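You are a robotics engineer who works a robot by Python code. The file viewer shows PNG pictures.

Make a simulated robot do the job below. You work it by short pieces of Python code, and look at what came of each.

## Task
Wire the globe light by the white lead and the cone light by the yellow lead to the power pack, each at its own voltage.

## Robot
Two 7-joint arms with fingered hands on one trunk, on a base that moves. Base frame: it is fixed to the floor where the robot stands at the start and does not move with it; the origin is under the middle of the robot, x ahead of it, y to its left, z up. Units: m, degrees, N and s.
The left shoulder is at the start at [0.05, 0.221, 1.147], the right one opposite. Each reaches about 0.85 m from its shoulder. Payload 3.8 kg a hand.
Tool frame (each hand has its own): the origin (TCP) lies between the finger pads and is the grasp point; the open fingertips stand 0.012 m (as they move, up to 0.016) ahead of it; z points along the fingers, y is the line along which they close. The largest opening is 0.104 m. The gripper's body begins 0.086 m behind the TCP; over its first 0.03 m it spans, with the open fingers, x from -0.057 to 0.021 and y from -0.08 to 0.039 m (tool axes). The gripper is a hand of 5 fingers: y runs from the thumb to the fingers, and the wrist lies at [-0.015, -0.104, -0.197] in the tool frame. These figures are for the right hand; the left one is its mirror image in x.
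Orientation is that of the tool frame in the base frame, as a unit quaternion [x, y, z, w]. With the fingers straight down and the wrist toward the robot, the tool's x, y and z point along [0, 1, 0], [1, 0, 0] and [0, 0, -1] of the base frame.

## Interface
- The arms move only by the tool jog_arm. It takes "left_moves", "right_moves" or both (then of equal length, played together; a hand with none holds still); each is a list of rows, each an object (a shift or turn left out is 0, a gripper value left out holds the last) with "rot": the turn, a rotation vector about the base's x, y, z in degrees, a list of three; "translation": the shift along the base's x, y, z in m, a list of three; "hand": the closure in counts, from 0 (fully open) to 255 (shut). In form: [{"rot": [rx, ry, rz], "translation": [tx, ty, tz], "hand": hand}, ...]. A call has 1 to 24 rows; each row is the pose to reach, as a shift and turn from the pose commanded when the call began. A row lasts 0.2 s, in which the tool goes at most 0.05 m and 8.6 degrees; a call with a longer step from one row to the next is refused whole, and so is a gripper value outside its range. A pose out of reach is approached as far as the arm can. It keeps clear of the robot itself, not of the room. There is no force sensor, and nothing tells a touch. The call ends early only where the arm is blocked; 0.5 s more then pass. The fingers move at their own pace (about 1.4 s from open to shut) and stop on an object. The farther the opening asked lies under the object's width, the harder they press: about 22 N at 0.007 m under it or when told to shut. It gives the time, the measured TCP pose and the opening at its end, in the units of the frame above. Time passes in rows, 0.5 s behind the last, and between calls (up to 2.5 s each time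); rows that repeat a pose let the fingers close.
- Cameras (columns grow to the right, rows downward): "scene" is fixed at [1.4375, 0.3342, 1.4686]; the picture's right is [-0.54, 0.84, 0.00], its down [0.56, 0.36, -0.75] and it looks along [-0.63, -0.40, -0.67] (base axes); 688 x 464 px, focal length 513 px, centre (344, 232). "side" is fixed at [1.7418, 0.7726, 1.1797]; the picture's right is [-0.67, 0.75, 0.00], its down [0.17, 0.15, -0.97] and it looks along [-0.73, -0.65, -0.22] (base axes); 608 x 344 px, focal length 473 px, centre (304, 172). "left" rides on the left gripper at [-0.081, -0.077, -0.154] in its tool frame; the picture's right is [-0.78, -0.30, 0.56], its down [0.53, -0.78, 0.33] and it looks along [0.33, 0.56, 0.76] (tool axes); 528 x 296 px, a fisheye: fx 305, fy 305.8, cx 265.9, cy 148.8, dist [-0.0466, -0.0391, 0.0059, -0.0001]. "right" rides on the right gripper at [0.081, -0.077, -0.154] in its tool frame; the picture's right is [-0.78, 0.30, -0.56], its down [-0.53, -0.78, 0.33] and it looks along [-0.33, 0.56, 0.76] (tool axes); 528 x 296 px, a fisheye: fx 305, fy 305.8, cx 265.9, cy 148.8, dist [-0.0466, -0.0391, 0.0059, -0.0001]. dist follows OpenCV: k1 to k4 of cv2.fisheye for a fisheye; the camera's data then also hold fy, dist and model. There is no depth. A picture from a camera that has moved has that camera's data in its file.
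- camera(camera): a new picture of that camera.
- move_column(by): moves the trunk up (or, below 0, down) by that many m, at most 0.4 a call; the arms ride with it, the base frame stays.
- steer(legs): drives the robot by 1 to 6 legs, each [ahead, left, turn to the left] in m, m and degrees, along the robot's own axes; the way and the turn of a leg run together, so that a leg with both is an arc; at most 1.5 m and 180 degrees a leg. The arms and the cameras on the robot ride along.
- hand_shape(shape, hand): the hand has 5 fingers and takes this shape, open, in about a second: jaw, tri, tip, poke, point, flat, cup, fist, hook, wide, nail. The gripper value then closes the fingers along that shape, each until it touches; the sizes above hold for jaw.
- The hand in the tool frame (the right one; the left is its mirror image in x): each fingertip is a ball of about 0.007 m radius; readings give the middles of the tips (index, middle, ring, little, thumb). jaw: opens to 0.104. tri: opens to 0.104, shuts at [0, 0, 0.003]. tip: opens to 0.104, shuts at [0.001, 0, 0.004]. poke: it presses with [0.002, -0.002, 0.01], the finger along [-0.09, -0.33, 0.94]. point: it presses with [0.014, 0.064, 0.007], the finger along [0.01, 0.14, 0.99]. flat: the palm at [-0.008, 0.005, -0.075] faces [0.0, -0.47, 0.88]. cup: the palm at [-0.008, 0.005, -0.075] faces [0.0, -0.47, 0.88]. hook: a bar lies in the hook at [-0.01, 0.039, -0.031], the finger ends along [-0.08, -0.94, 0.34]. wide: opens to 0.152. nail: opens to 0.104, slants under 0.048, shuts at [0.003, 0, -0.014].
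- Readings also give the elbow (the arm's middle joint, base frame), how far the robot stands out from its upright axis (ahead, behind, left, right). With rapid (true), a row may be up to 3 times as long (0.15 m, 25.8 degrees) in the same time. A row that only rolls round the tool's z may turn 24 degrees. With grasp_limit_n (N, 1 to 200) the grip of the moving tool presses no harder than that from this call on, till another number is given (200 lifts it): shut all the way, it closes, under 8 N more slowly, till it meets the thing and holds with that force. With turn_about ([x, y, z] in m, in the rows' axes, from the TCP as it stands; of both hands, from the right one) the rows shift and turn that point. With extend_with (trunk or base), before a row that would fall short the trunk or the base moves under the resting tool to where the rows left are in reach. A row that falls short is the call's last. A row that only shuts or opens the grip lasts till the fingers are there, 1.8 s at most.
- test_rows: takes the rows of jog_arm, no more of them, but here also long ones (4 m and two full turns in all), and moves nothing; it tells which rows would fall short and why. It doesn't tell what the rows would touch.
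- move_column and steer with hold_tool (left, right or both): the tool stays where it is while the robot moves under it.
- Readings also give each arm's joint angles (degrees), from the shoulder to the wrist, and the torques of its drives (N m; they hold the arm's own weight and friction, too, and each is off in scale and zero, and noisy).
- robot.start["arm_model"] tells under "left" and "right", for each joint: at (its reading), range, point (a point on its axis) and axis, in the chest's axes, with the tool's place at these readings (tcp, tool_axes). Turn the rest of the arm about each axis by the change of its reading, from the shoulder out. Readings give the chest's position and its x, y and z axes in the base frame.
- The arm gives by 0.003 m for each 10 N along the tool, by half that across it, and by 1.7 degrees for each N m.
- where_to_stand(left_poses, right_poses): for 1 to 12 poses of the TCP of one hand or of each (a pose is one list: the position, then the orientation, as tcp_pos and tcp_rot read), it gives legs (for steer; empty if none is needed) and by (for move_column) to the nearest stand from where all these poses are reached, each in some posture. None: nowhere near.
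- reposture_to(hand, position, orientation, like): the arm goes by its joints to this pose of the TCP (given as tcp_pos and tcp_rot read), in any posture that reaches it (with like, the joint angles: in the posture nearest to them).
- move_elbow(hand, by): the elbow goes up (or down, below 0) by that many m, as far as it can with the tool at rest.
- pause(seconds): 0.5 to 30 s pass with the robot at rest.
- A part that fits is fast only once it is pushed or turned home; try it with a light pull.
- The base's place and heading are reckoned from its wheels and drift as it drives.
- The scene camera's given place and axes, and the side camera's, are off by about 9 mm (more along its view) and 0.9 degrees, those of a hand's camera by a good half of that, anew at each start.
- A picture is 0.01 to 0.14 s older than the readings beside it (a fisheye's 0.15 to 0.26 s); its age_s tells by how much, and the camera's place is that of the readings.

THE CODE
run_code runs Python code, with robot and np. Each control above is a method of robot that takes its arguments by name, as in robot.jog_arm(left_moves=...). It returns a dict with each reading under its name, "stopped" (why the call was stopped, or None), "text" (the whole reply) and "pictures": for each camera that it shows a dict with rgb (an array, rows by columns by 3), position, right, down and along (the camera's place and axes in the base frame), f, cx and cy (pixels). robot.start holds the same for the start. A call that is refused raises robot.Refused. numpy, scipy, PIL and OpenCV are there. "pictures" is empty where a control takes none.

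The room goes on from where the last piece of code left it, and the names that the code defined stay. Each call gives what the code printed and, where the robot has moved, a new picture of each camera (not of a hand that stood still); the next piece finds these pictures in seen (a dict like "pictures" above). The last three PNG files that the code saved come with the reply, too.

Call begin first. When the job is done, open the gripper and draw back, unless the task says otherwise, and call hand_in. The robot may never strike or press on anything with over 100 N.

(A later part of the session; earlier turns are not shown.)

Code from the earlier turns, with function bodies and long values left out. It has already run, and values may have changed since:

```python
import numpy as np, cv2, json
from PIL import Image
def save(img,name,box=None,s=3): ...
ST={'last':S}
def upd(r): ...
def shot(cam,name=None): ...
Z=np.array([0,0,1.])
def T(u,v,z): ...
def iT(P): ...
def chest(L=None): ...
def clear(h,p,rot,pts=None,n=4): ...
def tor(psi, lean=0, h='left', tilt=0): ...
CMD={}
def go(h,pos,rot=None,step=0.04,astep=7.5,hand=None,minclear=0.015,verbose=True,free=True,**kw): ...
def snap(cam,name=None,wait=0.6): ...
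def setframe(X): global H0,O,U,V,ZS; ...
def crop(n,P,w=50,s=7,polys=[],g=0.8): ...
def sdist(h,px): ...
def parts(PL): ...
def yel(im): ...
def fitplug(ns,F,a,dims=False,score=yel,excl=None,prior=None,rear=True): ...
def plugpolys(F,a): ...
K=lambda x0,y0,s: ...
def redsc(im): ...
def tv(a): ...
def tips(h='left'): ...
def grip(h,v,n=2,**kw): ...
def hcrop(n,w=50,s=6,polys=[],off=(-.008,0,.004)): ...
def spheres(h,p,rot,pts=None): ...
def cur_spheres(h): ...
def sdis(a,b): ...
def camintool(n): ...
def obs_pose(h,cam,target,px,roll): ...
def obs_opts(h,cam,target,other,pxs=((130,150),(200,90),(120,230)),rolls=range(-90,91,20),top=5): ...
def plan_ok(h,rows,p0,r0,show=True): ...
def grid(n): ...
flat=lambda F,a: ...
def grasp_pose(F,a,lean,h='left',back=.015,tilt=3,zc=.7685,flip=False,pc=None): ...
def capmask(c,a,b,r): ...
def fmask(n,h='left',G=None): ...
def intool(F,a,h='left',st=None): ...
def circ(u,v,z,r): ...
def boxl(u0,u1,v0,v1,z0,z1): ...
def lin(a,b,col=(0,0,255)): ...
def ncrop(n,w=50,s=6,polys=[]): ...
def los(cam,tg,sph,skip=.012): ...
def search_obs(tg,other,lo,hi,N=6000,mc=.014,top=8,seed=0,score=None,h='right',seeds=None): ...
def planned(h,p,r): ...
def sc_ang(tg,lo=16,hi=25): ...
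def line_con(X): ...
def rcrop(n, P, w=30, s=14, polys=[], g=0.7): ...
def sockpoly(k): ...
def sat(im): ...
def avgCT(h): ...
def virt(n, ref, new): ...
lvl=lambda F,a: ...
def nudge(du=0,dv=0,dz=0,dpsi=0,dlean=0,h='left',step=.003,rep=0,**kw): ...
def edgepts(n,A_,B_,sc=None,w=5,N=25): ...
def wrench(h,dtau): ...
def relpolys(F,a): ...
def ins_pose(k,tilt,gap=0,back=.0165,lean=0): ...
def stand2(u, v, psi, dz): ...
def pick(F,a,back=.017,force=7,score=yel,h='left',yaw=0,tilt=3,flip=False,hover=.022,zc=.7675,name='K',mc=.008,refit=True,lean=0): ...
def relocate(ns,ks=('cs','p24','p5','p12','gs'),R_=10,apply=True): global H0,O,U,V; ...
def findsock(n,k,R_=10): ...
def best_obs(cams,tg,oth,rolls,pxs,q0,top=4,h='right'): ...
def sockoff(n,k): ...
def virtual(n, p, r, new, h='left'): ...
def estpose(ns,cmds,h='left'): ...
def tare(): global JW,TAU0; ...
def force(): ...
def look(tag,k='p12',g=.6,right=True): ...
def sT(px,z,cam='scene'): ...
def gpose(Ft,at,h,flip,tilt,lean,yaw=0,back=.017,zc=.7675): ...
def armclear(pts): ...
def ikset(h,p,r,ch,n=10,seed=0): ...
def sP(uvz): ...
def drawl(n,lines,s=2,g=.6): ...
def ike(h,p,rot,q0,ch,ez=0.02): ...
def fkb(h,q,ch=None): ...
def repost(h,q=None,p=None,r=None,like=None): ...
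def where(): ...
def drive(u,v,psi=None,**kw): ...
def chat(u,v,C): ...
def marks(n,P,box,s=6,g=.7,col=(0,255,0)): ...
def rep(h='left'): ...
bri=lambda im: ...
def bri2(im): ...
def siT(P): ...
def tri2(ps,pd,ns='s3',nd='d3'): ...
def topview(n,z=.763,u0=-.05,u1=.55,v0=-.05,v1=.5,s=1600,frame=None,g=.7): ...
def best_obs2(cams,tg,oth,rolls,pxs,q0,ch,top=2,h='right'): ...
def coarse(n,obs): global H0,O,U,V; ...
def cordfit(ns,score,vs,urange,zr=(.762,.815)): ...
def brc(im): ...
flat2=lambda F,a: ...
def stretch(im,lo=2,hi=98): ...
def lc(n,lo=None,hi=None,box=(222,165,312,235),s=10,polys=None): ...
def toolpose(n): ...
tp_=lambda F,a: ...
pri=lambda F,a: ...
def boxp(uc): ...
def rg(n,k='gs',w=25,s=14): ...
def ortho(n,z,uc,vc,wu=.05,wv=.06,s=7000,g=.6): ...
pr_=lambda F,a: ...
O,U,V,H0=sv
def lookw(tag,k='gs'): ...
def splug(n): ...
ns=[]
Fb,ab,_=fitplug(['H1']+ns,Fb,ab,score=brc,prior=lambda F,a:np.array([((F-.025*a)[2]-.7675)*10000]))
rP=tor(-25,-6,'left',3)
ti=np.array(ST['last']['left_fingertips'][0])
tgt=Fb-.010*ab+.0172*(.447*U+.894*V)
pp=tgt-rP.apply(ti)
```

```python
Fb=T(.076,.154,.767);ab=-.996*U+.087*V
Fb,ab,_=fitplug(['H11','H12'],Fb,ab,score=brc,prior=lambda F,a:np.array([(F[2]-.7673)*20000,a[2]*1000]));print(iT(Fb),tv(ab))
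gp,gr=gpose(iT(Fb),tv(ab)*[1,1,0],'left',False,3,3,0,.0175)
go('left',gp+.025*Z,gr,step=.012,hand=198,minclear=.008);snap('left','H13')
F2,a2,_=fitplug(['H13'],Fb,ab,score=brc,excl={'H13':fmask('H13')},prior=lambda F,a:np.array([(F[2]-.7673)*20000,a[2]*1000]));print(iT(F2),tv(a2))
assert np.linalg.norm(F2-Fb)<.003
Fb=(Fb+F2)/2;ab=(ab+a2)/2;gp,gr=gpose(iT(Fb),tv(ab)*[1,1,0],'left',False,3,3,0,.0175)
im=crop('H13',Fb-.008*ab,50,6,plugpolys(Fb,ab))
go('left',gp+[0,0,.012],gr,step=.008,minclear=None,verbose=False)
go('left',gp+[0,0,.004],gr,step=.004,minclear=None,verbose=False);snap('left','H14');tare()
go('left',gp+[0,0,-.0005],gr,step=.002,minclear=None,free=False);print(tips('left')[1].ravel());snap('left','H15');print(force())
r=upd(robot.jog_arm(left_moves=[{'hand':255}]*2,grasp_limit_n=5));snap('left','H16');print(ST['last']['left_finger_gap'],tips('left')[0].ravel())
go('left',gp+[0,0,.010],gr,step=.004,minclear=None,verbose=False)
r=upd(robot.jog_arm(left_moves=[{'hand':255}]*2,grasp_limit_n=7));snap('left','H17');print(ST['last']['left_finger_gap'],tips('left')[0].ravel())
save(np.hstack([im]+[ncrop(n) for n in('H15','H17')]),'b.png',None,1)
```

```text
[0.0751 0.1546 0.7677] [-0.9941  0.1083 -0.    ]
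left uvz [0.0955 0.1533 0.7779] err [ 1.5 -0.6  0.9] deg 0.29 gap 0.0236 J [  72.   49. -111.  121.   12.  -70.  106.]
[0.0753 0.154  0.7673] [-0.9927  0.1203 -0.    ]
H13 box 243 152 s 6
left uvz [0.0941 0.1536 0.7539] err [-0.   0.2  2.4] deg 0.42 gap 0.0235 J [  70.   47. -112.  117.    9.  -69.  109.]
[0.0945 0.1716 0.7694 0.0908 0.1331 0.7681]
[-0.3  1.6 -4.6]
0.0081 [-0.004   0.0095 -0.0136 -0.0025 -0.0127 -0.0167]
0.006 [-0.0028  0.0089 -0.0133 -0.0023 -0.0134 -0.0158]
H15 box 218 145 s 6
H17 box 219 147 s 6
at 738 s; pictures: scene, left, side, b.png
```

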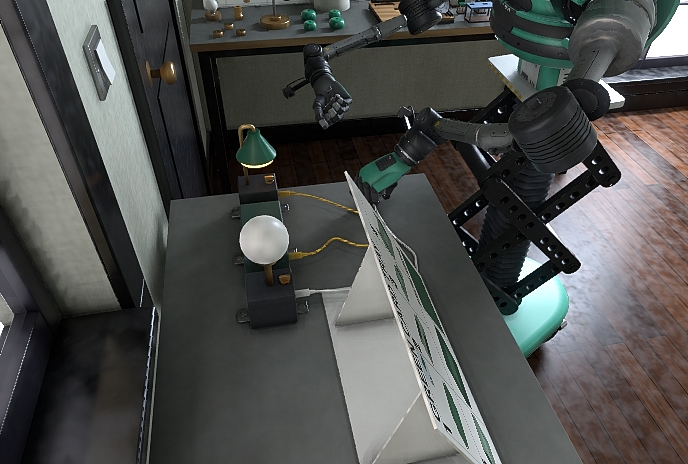

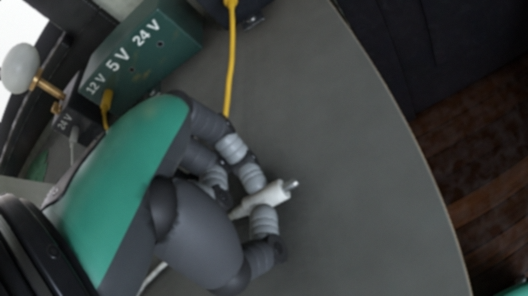

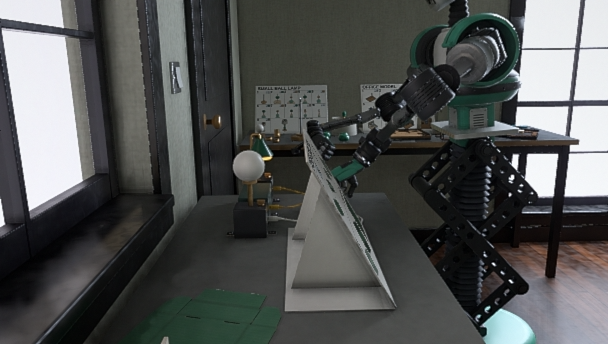

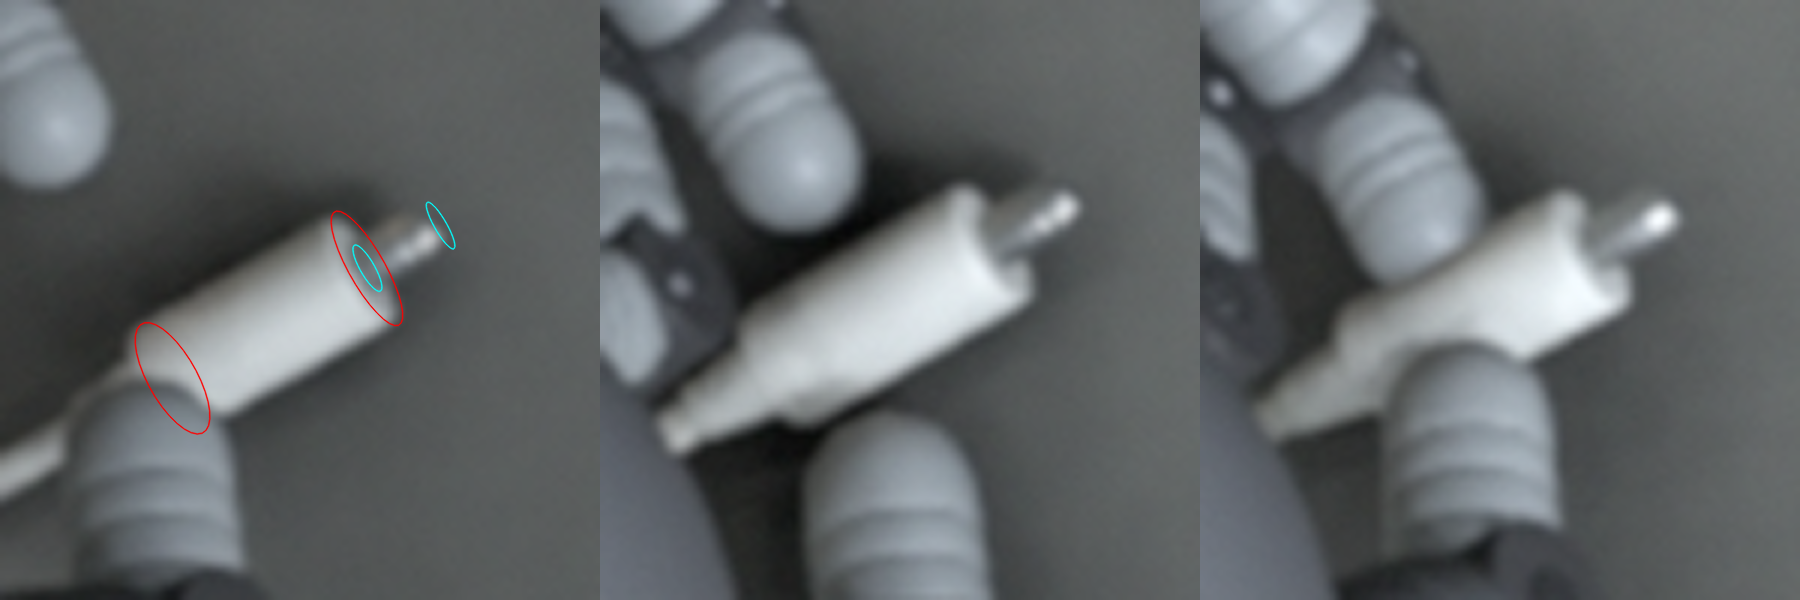

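```python
p,r=toolpose('H17')
pri=lambda F,a:np.array([(r.inv().apply(F-.015*a-p)[2]+.0135)*20000,(r.inv().apply(a)[2]-.03)*500])
F1,a1,_=fitplug(['H17'],p+r.apply([-.018,-.002,-.013]),r.apply([-1,0,.03]),score=lambda im:np.minimum(im.astype(float).min(2),150),excl={'H17':fmask('H17')},prior=pri);Ft,at=r.inv().apply(F1-p),r.inv().apply(a1);print(Ft,at)
for tilt in(-14,-18,-22):
    p_,r_=ins_pose('p24',tilt,0,.0145,3);print(tilt,[c for c in clear('left',p_,r_,None,30) if c[2]=='cone'][:3])
go('left',T(.11,.165,.80),tor(20,3,'left',0),step=.008,astep=3,minclear=.004)
go('left',T(.14,.21,.81),tor(52,3,'left',-8),step=.008,astep=3,minclear=.008);snap('left','H18');print(ST['last']['left_finger_gap'])
go('left',T(.16,.265,.805),tor(80,3,'left',-16),step=.008,astep=3,minclear=.008);snap('left','H19');rep()
save(np.hstack([ncrop(n) for n in('H17','H18','H19')]),'b.png',None,1)
```

```text
[-0.0191 -0.0016 -0.013 ] [-0.9993 -0.0222  0.03  ]
-14 [(0.022, 'flange', 'cone'), (0.023, 'wrist', 'cone'), (0.026, 'cam', 'cone')]
-18 [(0.029, 'flange', 'cone'), (0.032, 'wrist', 'cone'), (0.037, 'thumb', 'cone')]
-22 [(0.036, 'flange', 'cone'), (0.042, 'thumb', 'cone'), (0.042, 'wrist', 'cone')]
left uvz [0.1107 0.1649 0.7977] err [ 0.7 -0.1 -2.3] deg 0.29 gap 0.006 J [  73.   48. -105.  120.   22.  -79.  111.]
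left uvz [0.1398 0.2105 0.81  ] err [-0.2  0.5  0. ] deg 0.29 gap 0.006 J [ 73.  44. -95. 107.  42. -89. 124.]
0.006
left uvz [0.1597 0.264  0.8051] err [-0.3 -1.   0.1] deg 0.19 gap 0.006 J [ 71.  38. -87.  87.  54. -90. 134.]
TCP [0.1595 0.2638 0.8051] elbow [0.351  0.0104 1.1016] J [ 71.  38. -87.  87.  54. -90. 134.] [(0.037, 'cam', 'cone'), (0.071, 'idx', 'pack'), (0.071, 'palm', 'pack'), (0.084, 'thumb', 'cone')]
H17 box 219 147 s 6
H18 box 218 143 s 6
H19 box 216 145 s 6
at 746 s; pictures: scene, left, side, b.png
```

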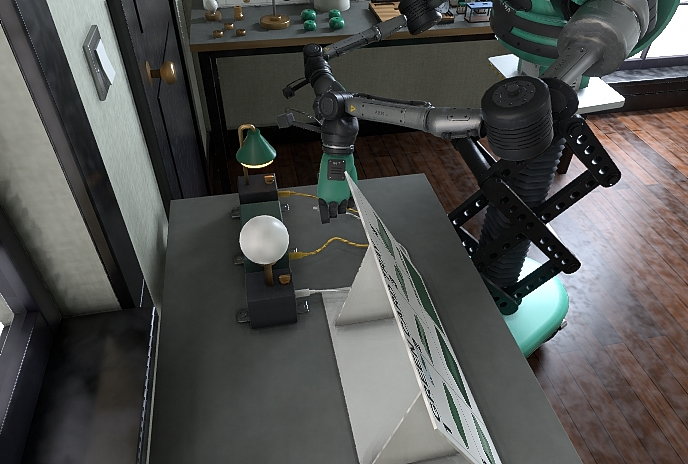

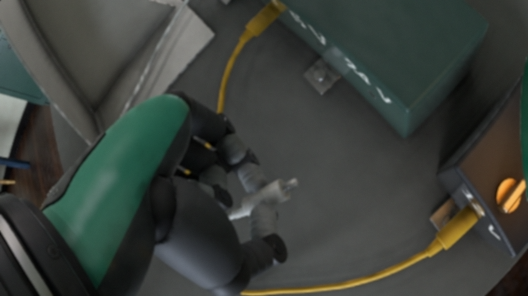

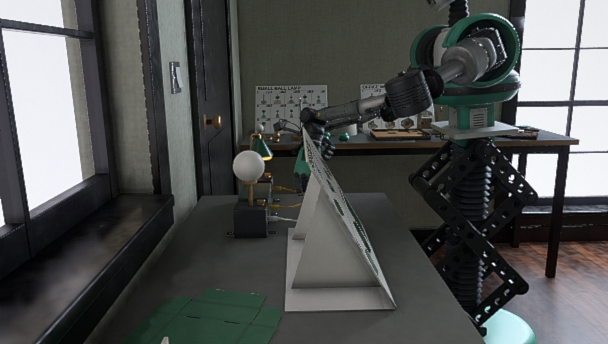

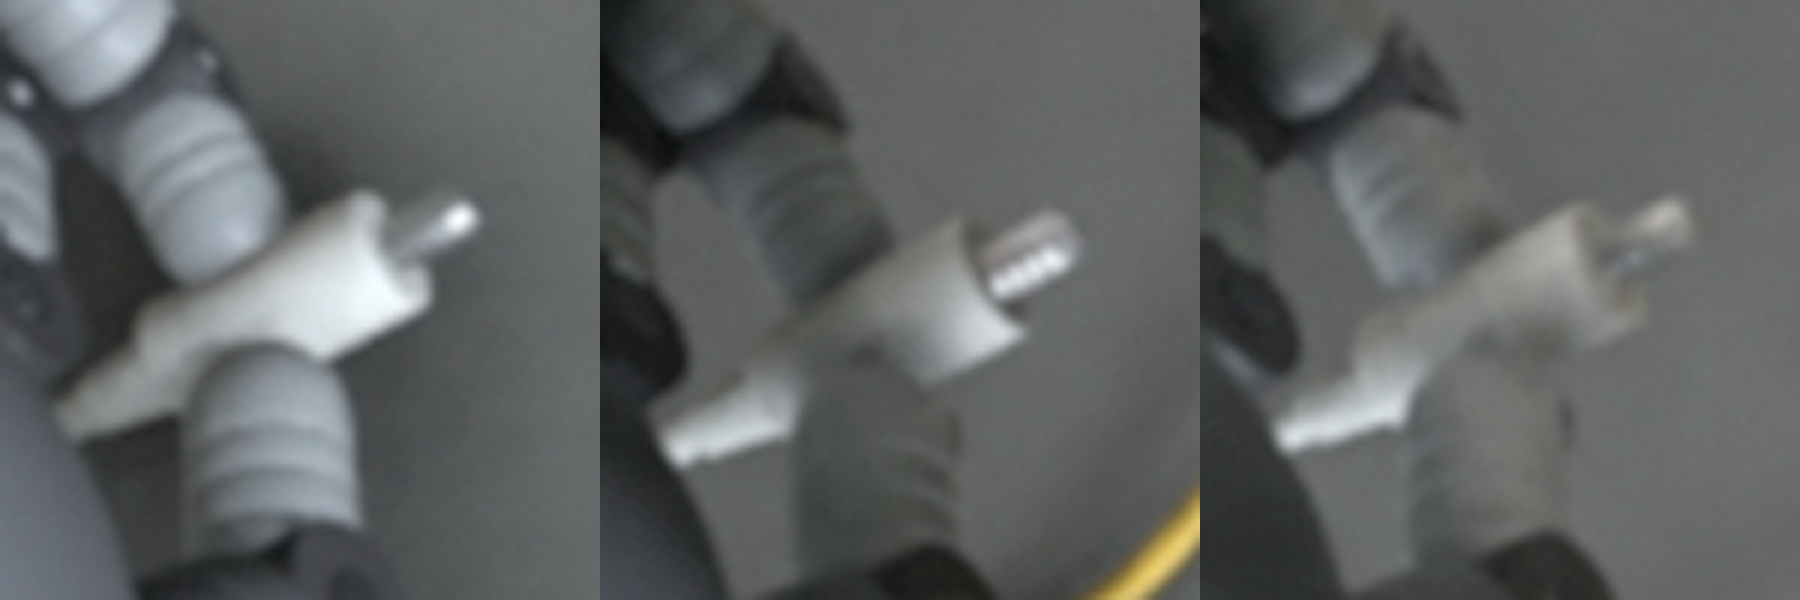

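```python
rI=tor(92,3,'left',-18);pI=(T(.168,.357-.026,ZS)-rI.apply(Ft),rI)
go('left',*pI,step=.007,astep=2.5,minclear=.008);rep();snap('left','J0l')
oth=np.vstack([planned('left',pI[0]+.026*V,rI),planned('left',*pI)])
bo=best_obs2([(-.03,.30,.83),(-.02,.295,.828),(-.05,.30,.83)],T(.168,.35,.801),oth,(-150,-138,-125),((130,130),(100,150)),ST['last']['right_joint angles'],chest(),top=10)
```

```text
left uvz [0.1637 0.3138 0.7889] err [-1.2  1.1  1.6] deg 0.24 gap 0.006 J [ 70.  28. -83.  67.  56. -88. 135.]
TCP [0.1637 0.3138 0.7889] elbow [0.3082 0.0291 1.0912] J [ 70.  28. -83.  67.  56. -88. 135.] [(0.025, 'palm', 'pack'), (0.027, 'idx', 'pack'), (0.032, 'thumb', 'pack'), (0.034, 'cam', 'cone')]
planned [ 71.  24. -83.  57.  56. -86. 130.] 0.0 [(0.001, 'palm', 'pack'), (0.002, 'idx', 'pack'), (0.007, 'thumb', 'pack'), (0.021, 'curl', 'pack')]
planned [ 70.  29. -83.  68.  56. -88. 135.] 0.0 [(0.025, 'idx', 'table'), (0.026, 'curl', 'table'), (0.026, 'palm', 'pack'), (0.028, 'idx', 'pack')]
    obs (0.029, (-0.05, 0.3, 0.83), -150, (100, 150), array([ 41.,  12., -56.,  64., -71.,  52., -57.])) [0.1196 0.2372 0.8388]
    obs (0.026, (-0.05, 0.3, 0.83), -138, (100, 150), array([ 44.,  13., -58.,  63., -65.,  55., -48.])) [0.1203 0.2456 0.8587]
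    obs (0.025, (-0.05, 0.3, 0.83), -150, (130, 130), array([ 42.,  13., -58.,  64., -65.,  45., -60.])) [0.1239 0.254  0.8505]
at 749 s; pictures: scene, left, side
```

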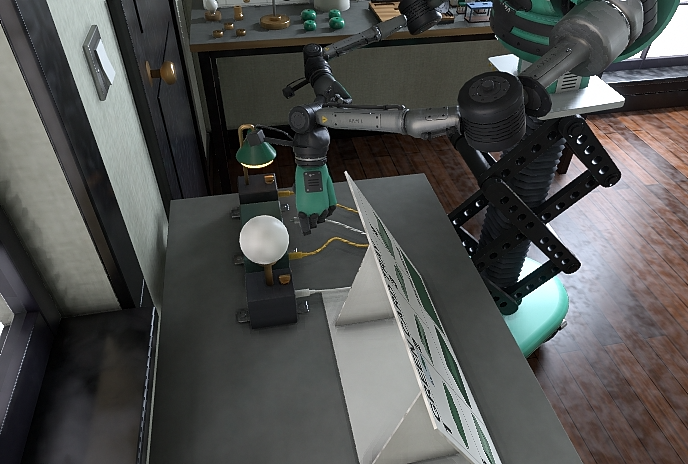

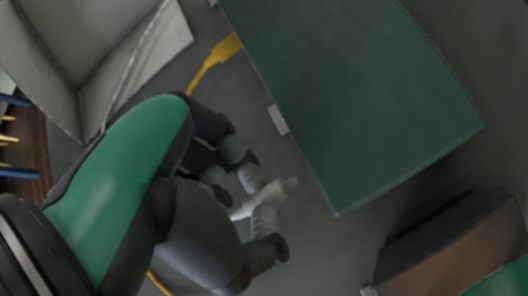

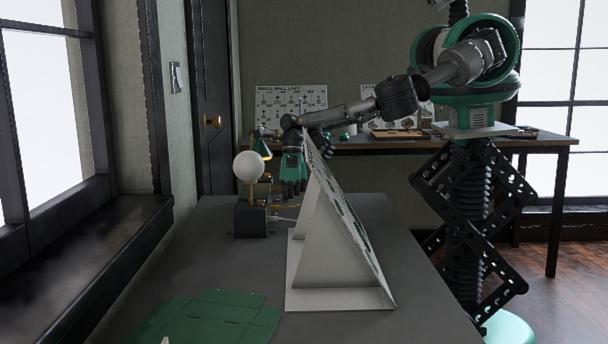

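```python
OB=obs_pose('right',T(-.062,.297,.83),T(.168,.35,.801),(100,150),-138)
yc=np.array([[*T(*x),.003] for x in[(.1425,.17,.7645),(.1185,.2,.77),(.1055,.23,.778),(.0985,.245,.7825),(.0915,.26,.786),(.086,.275,.7895),(.08,.295,.795),(.075,.315,.8)]])
print(sdis(spheres('right',*OB),yc),sdis(spheres('right',*OB),oth),iT(OB[0]))
go('right',OB[0]-.1*U+.01*Z,OB[1],step=.03,minclear=.02)
go('right',*OB,step=.02,minclear=.018);rep('right')
snap('right','J1');shot('left','J1l')
p2,r2=toolpose('J1l');F_,a_=p2+r2.apply(Ft),r2.apply(at);print(iT(p2),iT(F_),tv(a_),iT(CMD['left'][0]))
print(sockoff('J1','p24'))
Image.fromarray(np.hstack([stretch(rcrop('J1',T(.168,.335,.801),35,14,[],g=.8)),lc('J1l',polys=plugpolys(F_,a_))[:686]])).save('a.png')
Image.fromarray(rcrop('J1',T(.168,.335,.801),35,14,sockpoly('p24')+plugpolys(F_,a_),g=.6)).save('b.png')
```

```text
0.03958869673140243 0.033564691837872314 [0.1082 0.2427 0.8597]
right uvz [0.0099 0.2422 0.8679] err [ 1.7 -0.5 -1.8] deg 0.25 gap 0.0002 J [ 38.  26. -47.  73. -65.  65. -48.]
right uvz [0.1087 0.2422 0.8605] err [ 0.5 -0.5  0.8] deg 0.32 gap 0.0002 J [ 41.  13. -52.  64. -69.  58. -46.]
TCP [0.1087 0.2422 0.8605] elbow [-0.2876 -0.0403  0.9784] J [ 41.  13. -52.  64. -69.  58. -46.] [(0.081, 'thumb', 'cone'), (0.099, 'thumb', 'csw'), (0.1, 'thumb', 'cbase'), (0.113, 'flange', 'cone')]
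[0.1631 0.3146 0.7878] [0.1661 0.3328 0.8018] [0.0043 0.9995 0.0316] [0.1645 0.3131 0.7878]
(array([ 0.    , -0.0005, -0.001 ]), array([ 0.4075, -1.4507]), np.float64(6.6748397876762775))
at 752 s; pictures: scene, right, side, a.png, b.png
```

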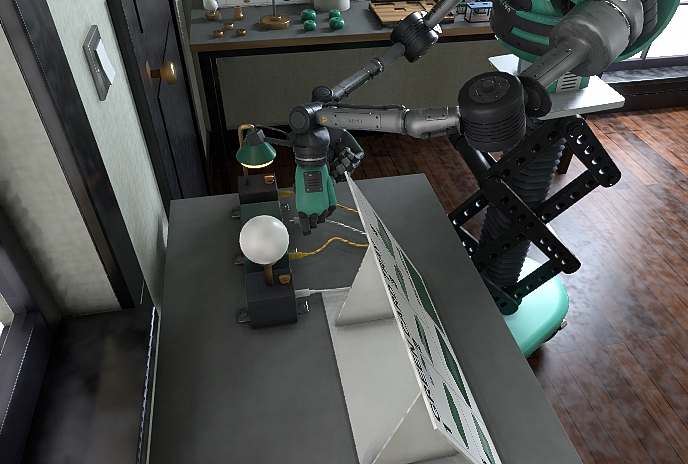

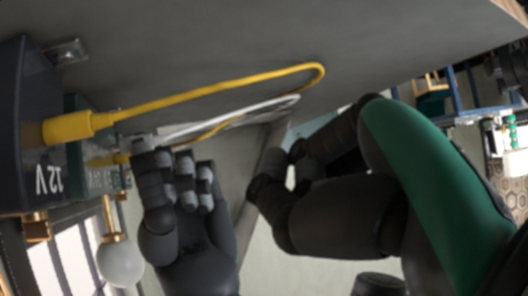

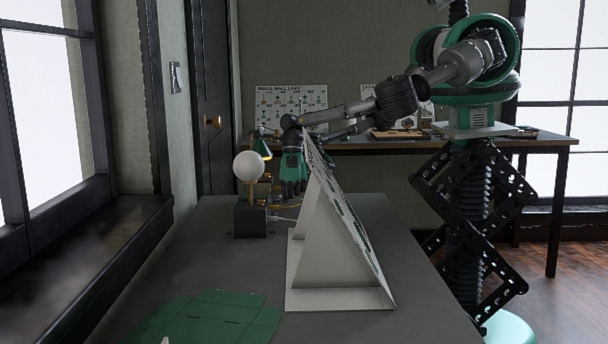

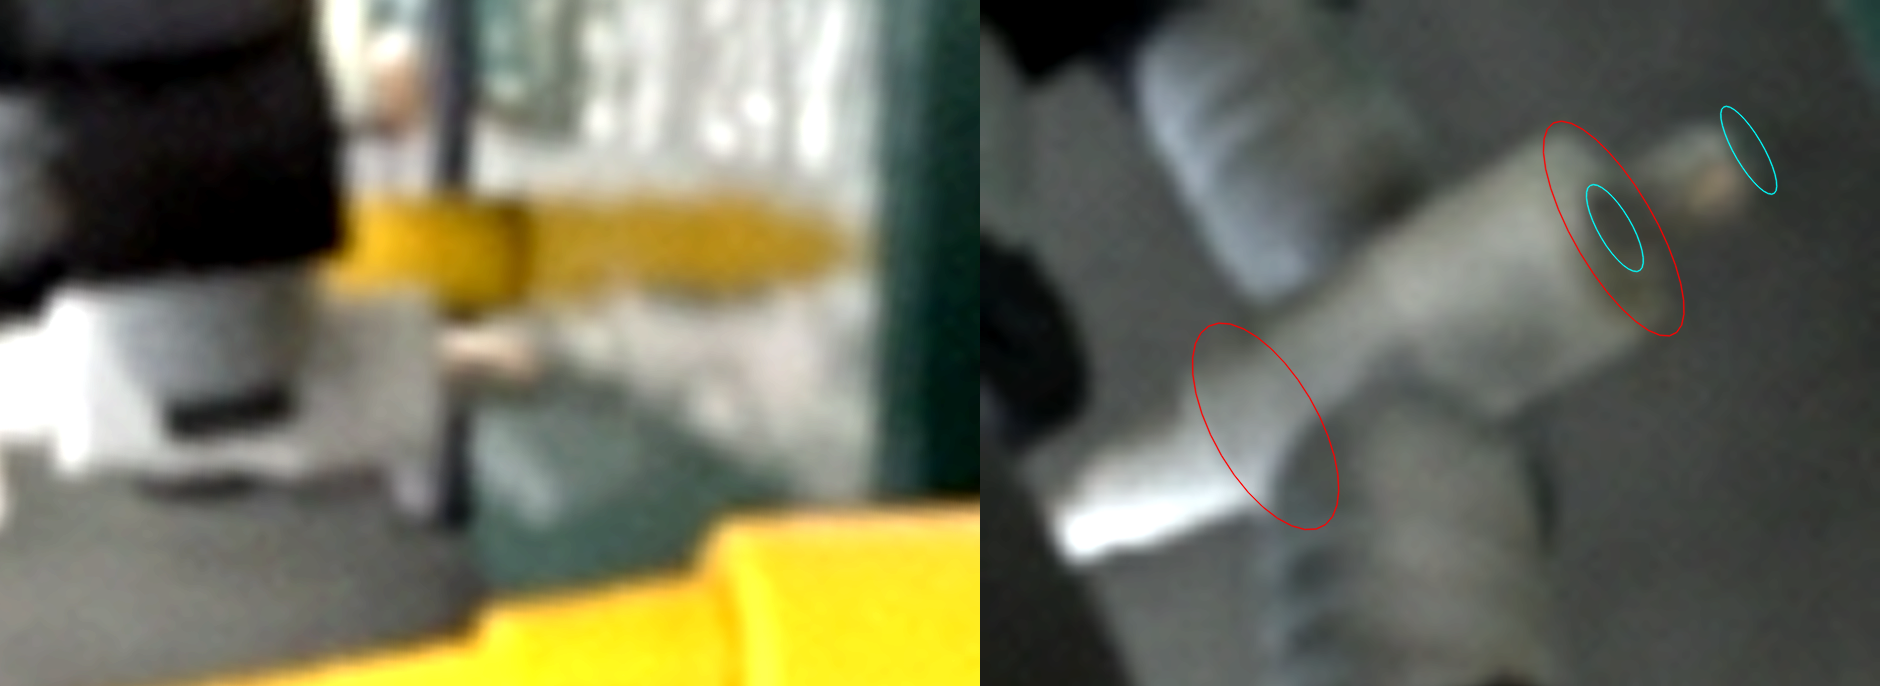

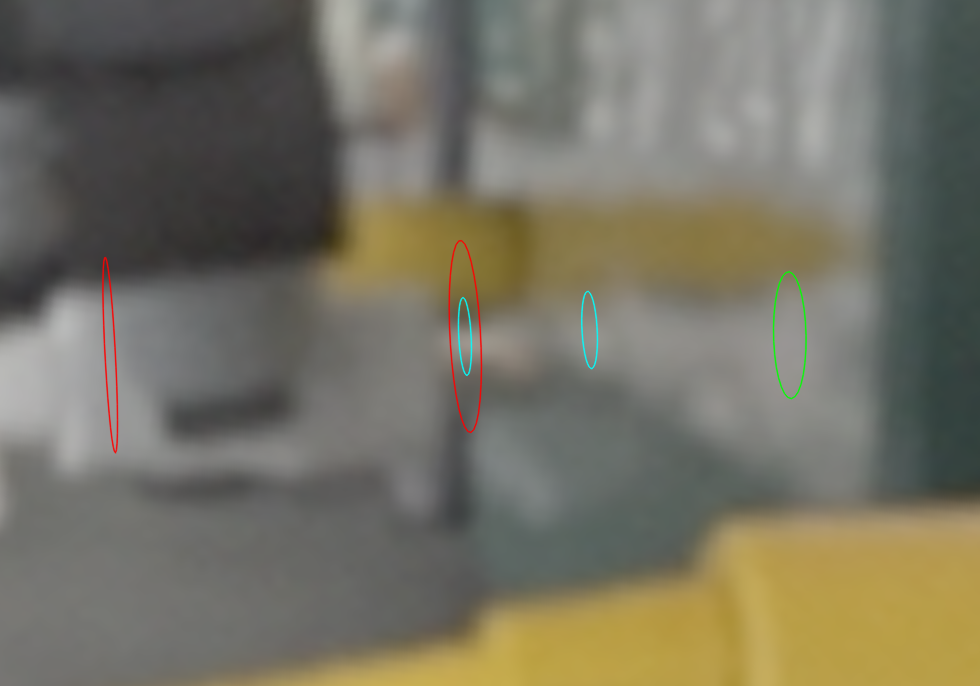

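```python
i1=rcrop('J1',T(.268,.345,.801),25,14,plugpolys(T(.268,.357,ZS),V)[:2],g=.6);i2=rcrop('J1',T(.0723,.345,.801),25,14,plugpolys(T(.0723,.357,ZS),V)[:2],g=.6)
Image.fromarray(np.hstack([i1,i2])).save('a.png')
im=ortho('J1l',.837,.168,.39,wu=.05,wv=.07,s=6000)
ib=ortho('X9',.837,.268,.39,wu=.05,wv=.07,s=6000)
Image.fromarray(im).save('b.png')
print([ (n,sockoff(n,'p24')[0]) for n in('X3','X4','H1','X2','X5','X1')])
```

```text
[('X3', array([-0.0001, -0.0002, -0.0001])), ('X4', array([0.0002, 0.0004, 0.0006])), ('H1', array([-0.0001, -0.0001, -0.0002])), ('X2', array([-0.0006, -0.0004, -0.0006])), ('X5', array([-0.0002, -0.0008, -0.0005])), ('X1', array([-0.0008, -0.0002, -0.0006]))]
at 752 s; pictures: a.png, b.png
```

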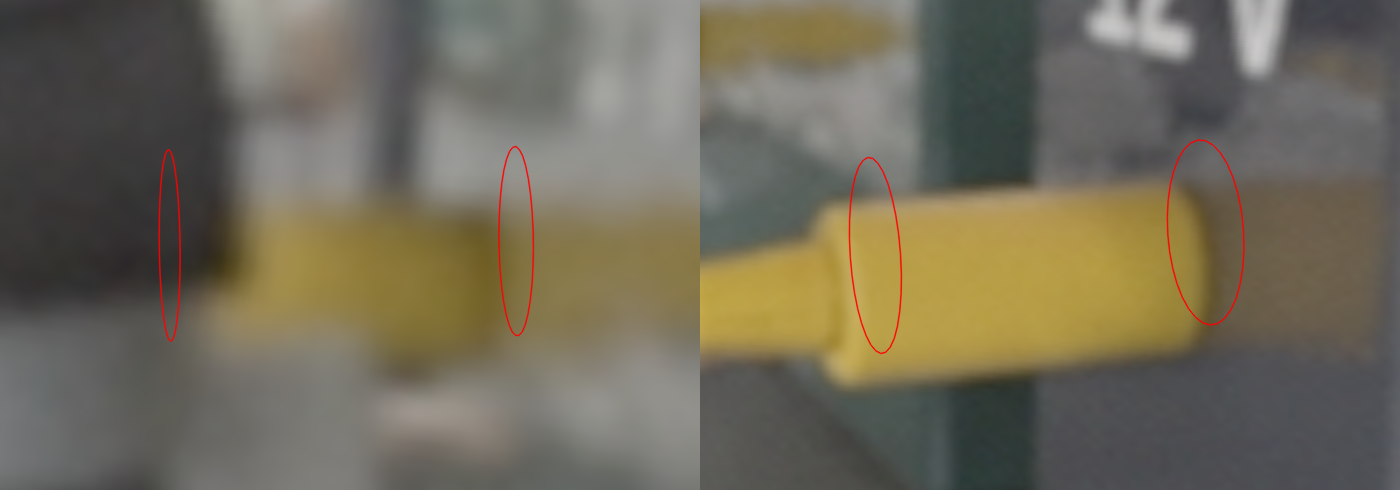

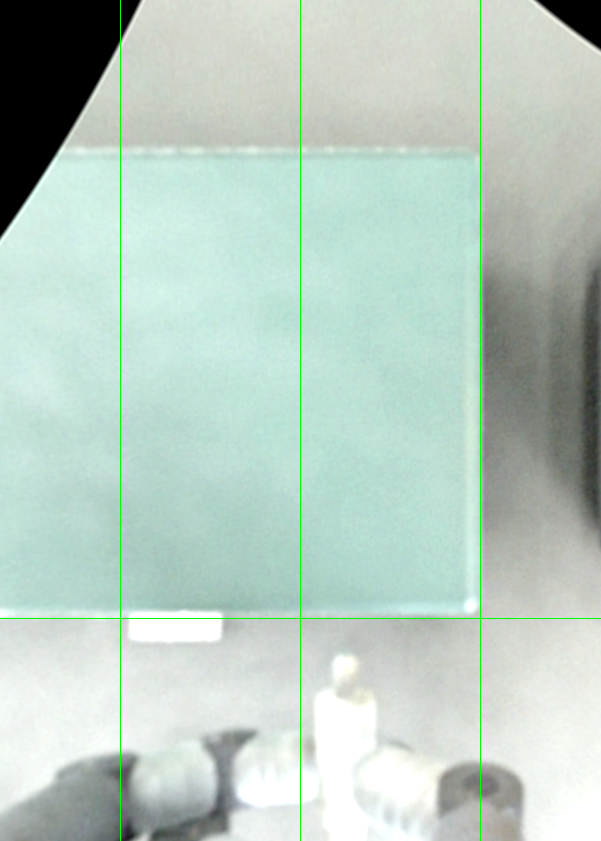

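```python
def lookp(tag):
    snap('left',tag+'l');L=ST['last'];shot('right',tag)
    p2,r2=toolpose(tag+'l')
    print(tag,'cmd',iT(CMD['left'][0]),'meas',iT(L['left_tcp_pos']),'front',iT(p2+r2.apply(Ft)),'gap',L['left_finger_gap'],'F',force(),np.round(tips('left')[0].ravel()*1000,1))
    a_=rcrop(tag,T(.168,.340,.7985),25,9,[],g=1);a_=np.clip((a_.astype(float)-25)*255/130,0,255).astype(np.uint8)
    return np.vstack([a_,lc(tag+'l',s=5)])
nudge(du=1.3,dz=-.9,dv=8);tare();ims=[lookp('J2')]
nudge(dv=5.5);snap('left','x');tare();ims.append(lookp('J3'))
Image.fromarray(np.hstack(ims)).save('b.png')
Image.fromarray(np.hstack([ortho(n,.837,.168,.37,wu=.04,wv=.04,s=8000) for n in('J2l','J3l')])).save('a.png')
```

```text
left uvz [0.1675 0.3214 0.7864] err [ 1.7  0.3 -0.5] deg 0.22 gap 0.0055 J [ 70.  27. -83.  64.  56. -87. 134.]
J2 cmd [0.1658 0.3211 0.7869] meas [0.1673 0.3213 0.7864] front [0.1679 0.3399 0.7999] gap 0.0055 F [ 0.4 -0.3 -0.7] [ -2.8   8.9 -13.3  -2.  -13.6 -15.8]
left uvz [0.1664 0.3273 0.7875] err [0.6 0.8 0.6] deg 0.29 gap 0.0055 J [ 70.  26. -83.  62.  56. -87. 133.]
J3 cmd [0.1658 0.3266 0.7869] meas [0.1663 0.3273 0.7874] front [0.169  0.3459 0.8013] gap 0.0055 F [ 0.1  0.1 -0. ] [ -2.8   8.9 -13.3  -2.  -13.6 -15.8]
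at 756 s; pictures: scene, left, side, b.png, a.png
```

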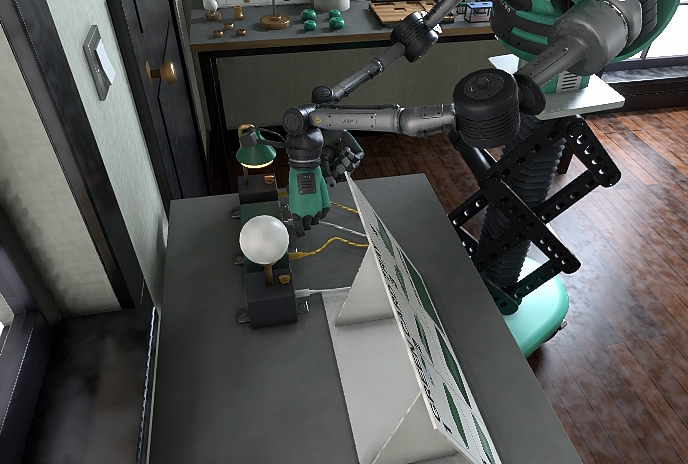

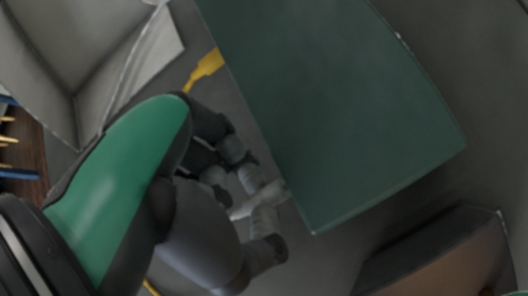

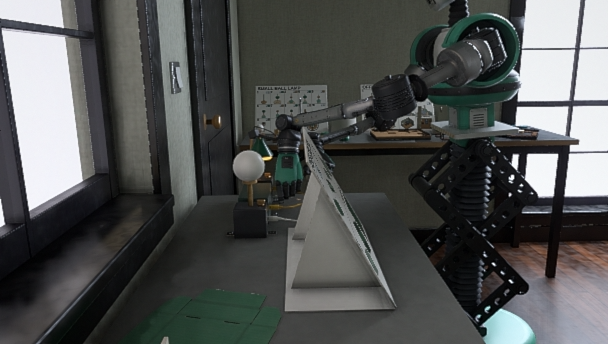

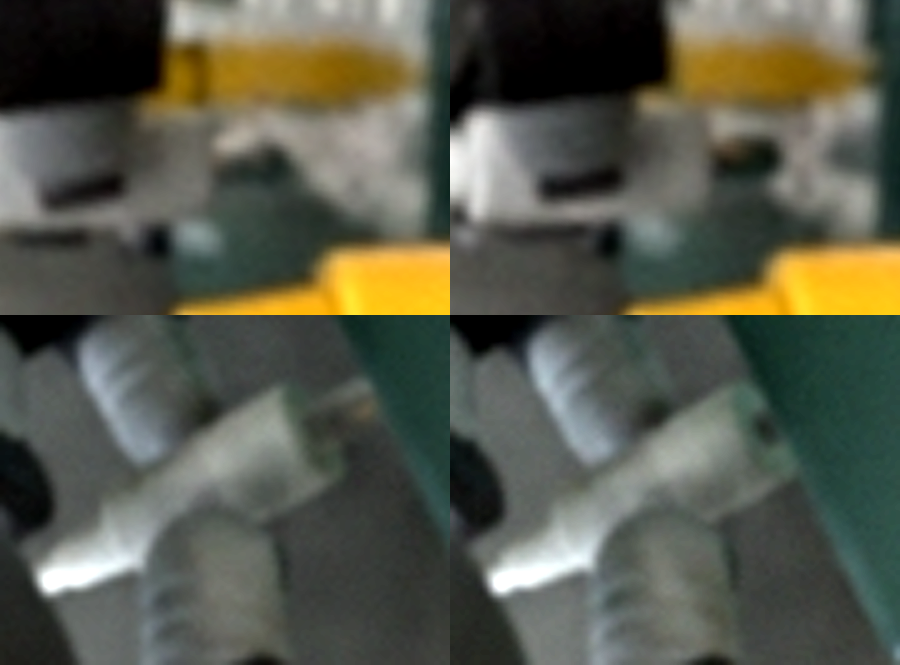

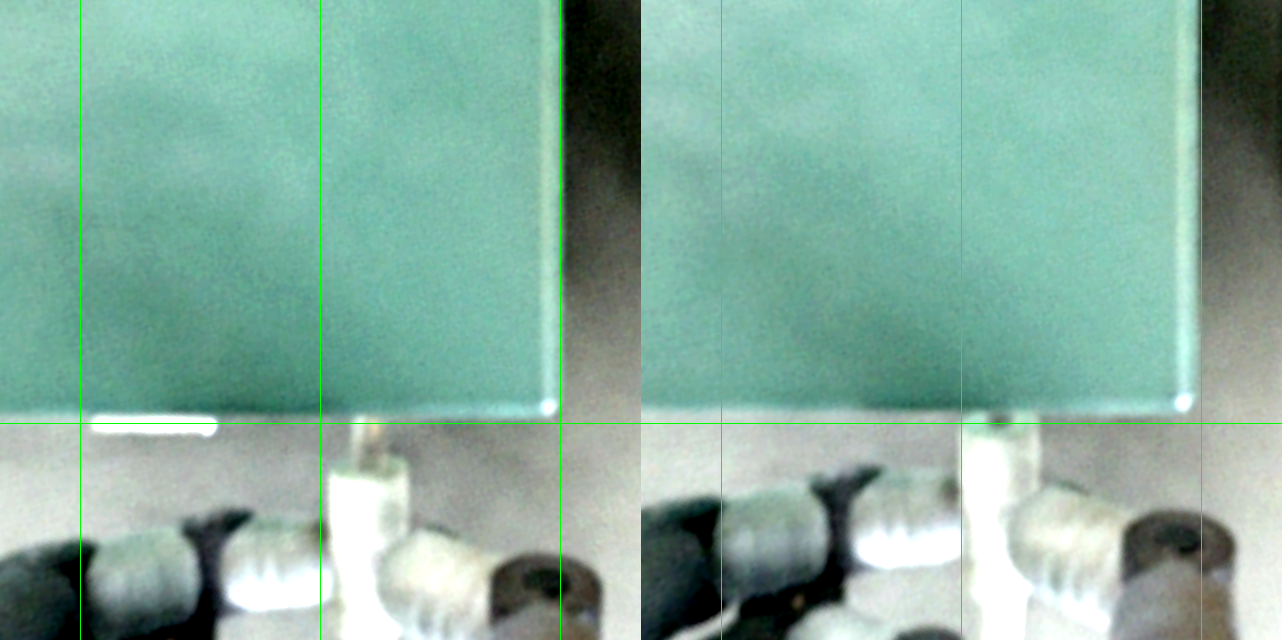

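```python
ims=[]
for i in range(5):
    nudge(dv=2.2 if i==0 else 2,du=-.3 if i==0 else 0,verbose=False);ims.append(lookp('J%d'%(4+i)))
    if force()[1]>5.8:break
Image.fromarray(np.hstack(ims[-4:])).save('b.png')
```

```text
J4 cmd [0.1655 0.3288 0.7869] meas [0.1673 0.3288 0.7859] front [0.168  0.3479 0.8   ] gap 0.0055 F [-0.   0.3 -0.5] [ -2.8   8.9 -13.3  -2.  -13.6 -15.8]
J5 cmd [0.1655 0.3308 0.7869] meas [0.1661 0.3307 0.7875] front [0.1683 0.349  0.8019] gap 0.0055 F [-0.1  1.7 -0. ] [ -2.8   8.9 -13.3  -2.  -13.6 -15.8]
J6 cmd [0.1655 0.3328 0.7869] meas [0.1661 0.3334 0.7869] front [0.1682 0.3503 0.8003] gap 0.0058 F [-0.3  3.  -0.4] [ -2.8   8.9 -13.3  -2.5 -13.5 -14.8]
J7 cmd [0.1655 0.3348 0.7869] meas [0.1668 0.3325 0.7862] front [0.166  0.3521 0.8005] gap 0.0058 F [-0.2  4.7 -0.3] [ -2.8   8.9 -13.3  -2.5 -13.5 -14.8]
J8 cmd [0.1655 0.3368 0.7869] meas [0.1663 0.3342 0.7862] front [0.1672 0.3534 0.8008] gap 0.0058 F [-0.1  4.6 -0.2] [ -2.8   8.9 -13.3  -2.5 -13.5 -14.8]
at 762 s; pictures: scene, left, side, b.png
```

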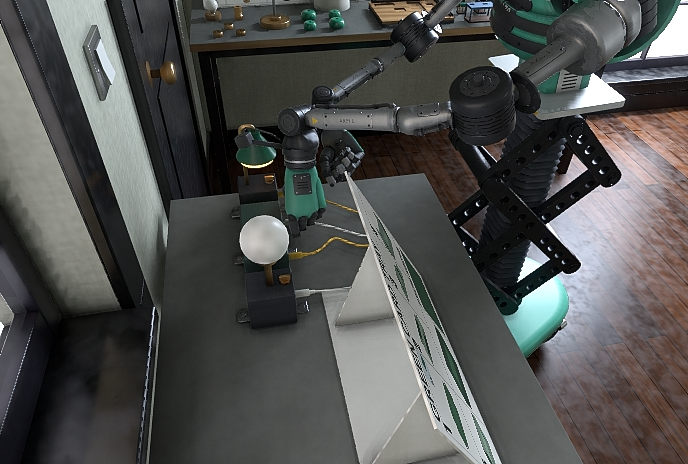

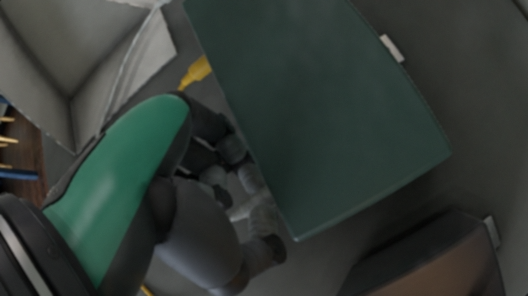

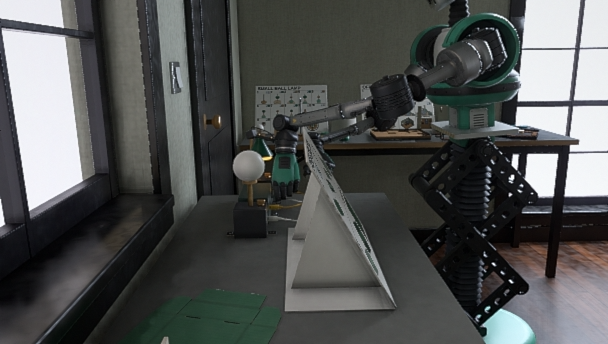

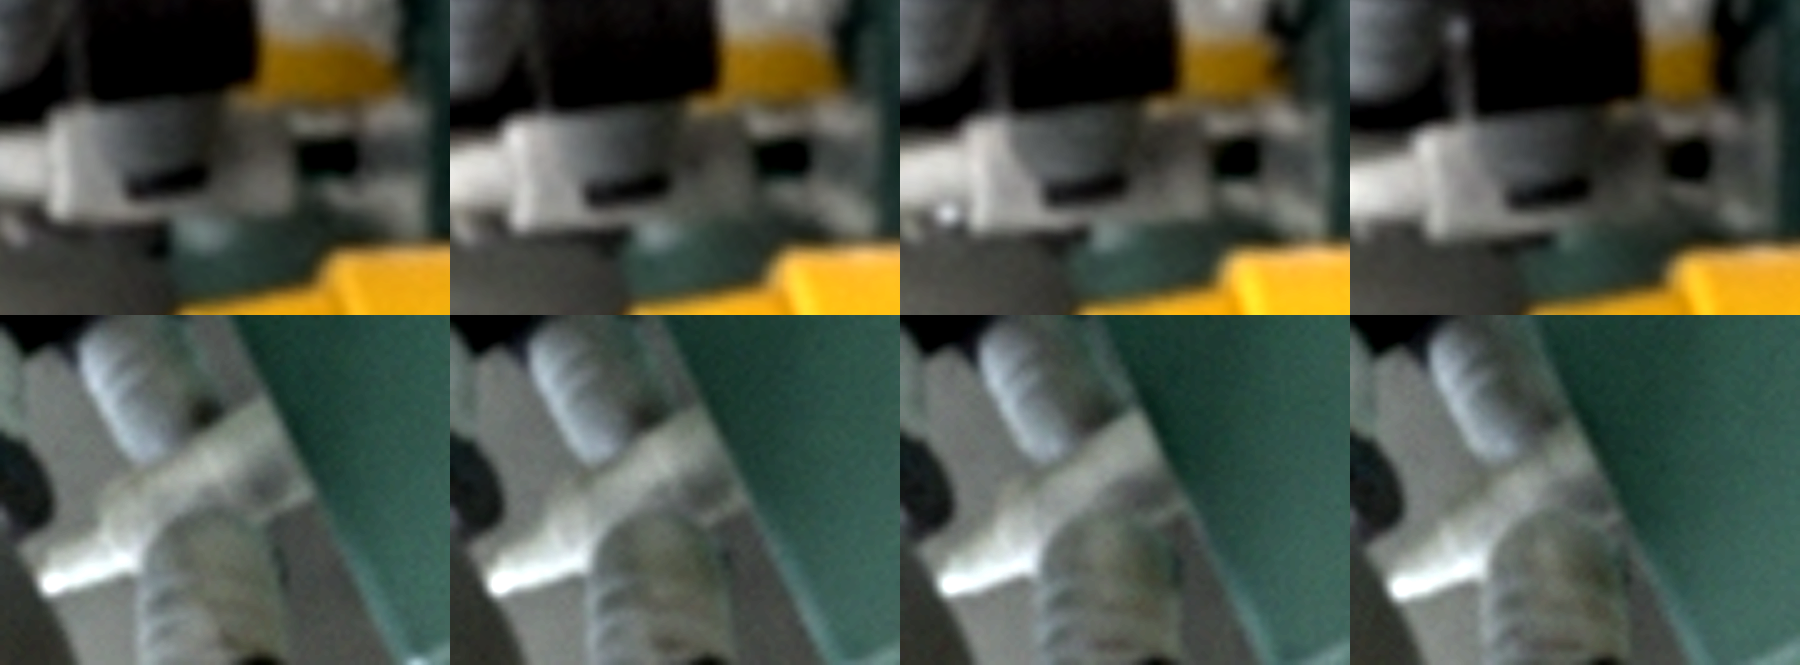

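```python
r=upd(robot.jog_arm(left_moves=[{'hand':255}]*2,grasp_limit_n=9))
nudge(dz=1.0,dv=1.0,verbose=False);ims=[lookp('J9')]
nudge(dv=1.5,verbose=False);ims.append(lookp('J10'))
nudge(dv=-min(4.2,force()[1]/1.7),verbose=False);ims.append(lookp('J11'))
Image.fromarray(np.hstack(ims)).save('b.png')
```

```text
J9 cmd [0.1655 0.3378 0.7879] meas [0.1666 0.3354 0.7871] front [0.1691 0.3553 0.8015] gap 0.0051 F [-1.2  6.   0.4] [ -5.2   9.  -13.9  -1.8 -12.2 -15.8]
J10 cmd [0.1655 0.3393 0.7879] meas [0.1667 0.3366 0.7884] front [0.1688 0.356  0.8016] gap 0.0051 F [-0.8  6.6  0.3] [ -5.2   9.  -13.9  -1.8 -12.2 -15.8]
J11 cmd [0.1655 0.3354 0.7879] meas [0.1668 0.3347 0.7885] front [0.1683 0.3545 0.8028] gap 0.005 F [0.8 1.8 0.4] [ -5.2   9.  -13.9  -3.8 -12.4 -15.4]
at 766 s; pictures: scene, side, b.png
```

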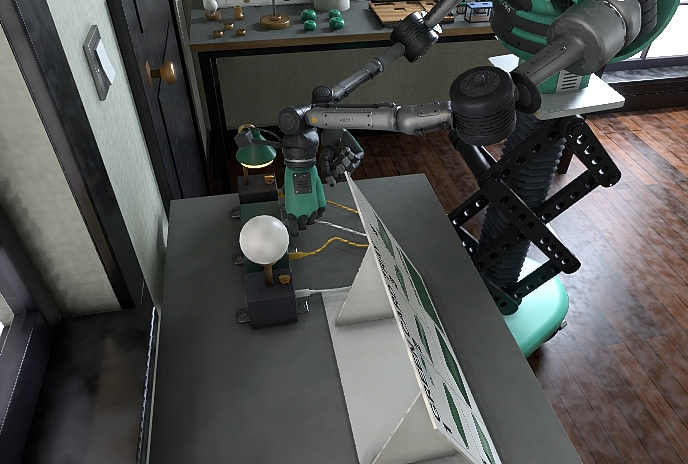

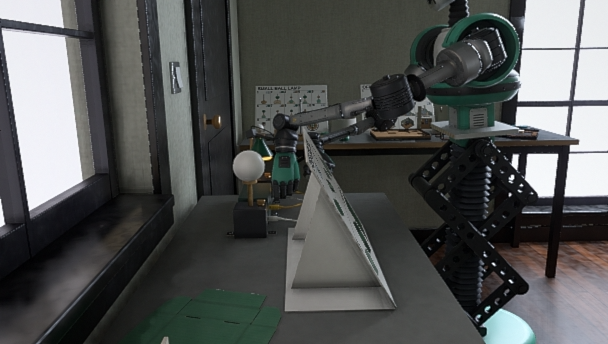

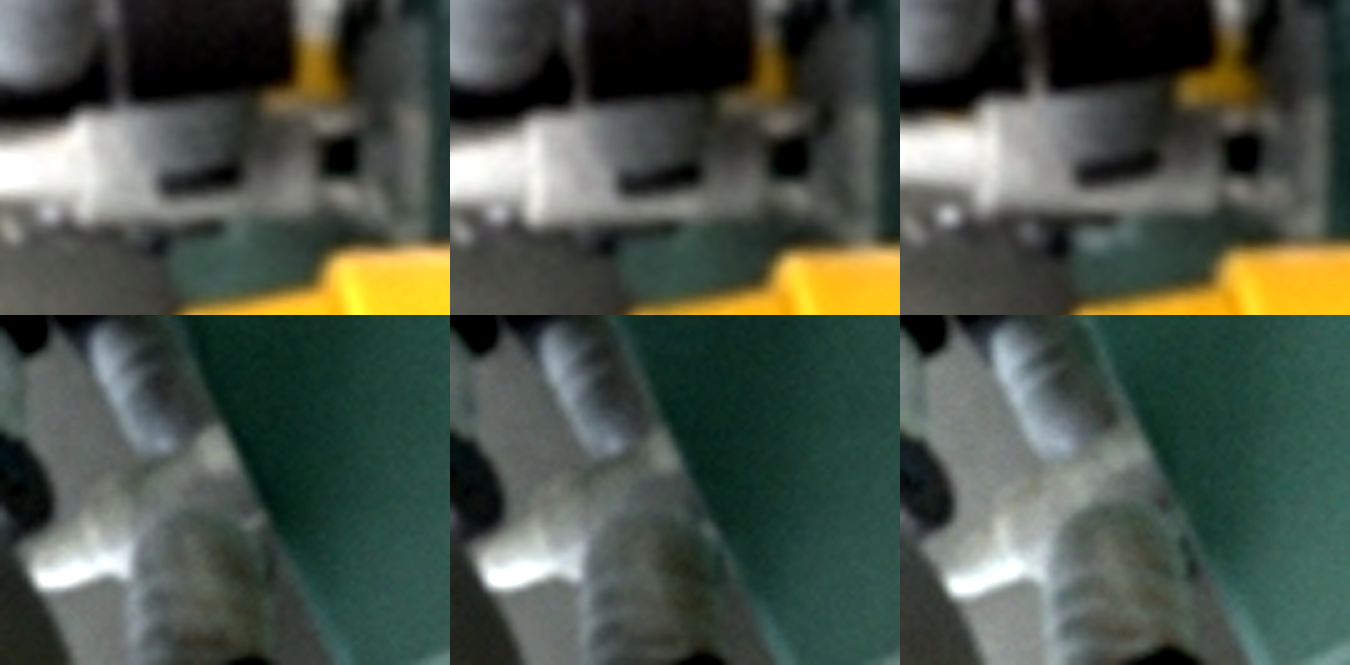

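```python
nudge(dv=-.8,dz=-.5,verbose=False);grip('left',212);ims=[lookp('J12')]
nudge(dv=-16.3,verbose=False);ims.append(lookp('J13'))
nudge(dz=-2.5,verbose=False)
r=upd(robot.jog_arm(left_moves=[{'hand':255}]*2,grasp_limit_n=7));ims.append(lookp('J14'))
Image.fromarray(np.hstack(ims)).save('b.png')
```

```text
gap 0.0176 [[-0.0033  0.015  -0.0126]
 [-0.0025 -0.0175 -0.0148]] [[0.1843 0.3385 0.7949]
 [0.154  0.3381 0.8068]]
J12 cmd [0.1655 0.3346 0.7874] meas [0.1661 0.3362 0.7874] front [0.1696 0.3533 0.8027] gap 0.0178 F [ 0.  -0.  -0.2] [ -3.3  15.  -12.6  -2.5 -17.5 -14.8]
J13 cmd [0.1655 0.3183 0.7874] meas [0.1665 0.3191 0.7878] front [0.1689 0.3376 0.8007] gap 0.0178 F [-0.1 -0.1 -0.1] [ -3.3  15.  -12.6  -2.5 -17.5 -14.8]
J14 cmd [0.1655 0.3183 0.7849] meas [0.1665 0.3177 0.7859] front [0.1691 0.3372 0.7995] gap 0.0024 F [-0.2  1.2 -0.6] [ -3.8   6.2 -14.1  -2.9 -11.1 -15.9]
at 774 s; pictures: scene, left, side, b.png
```

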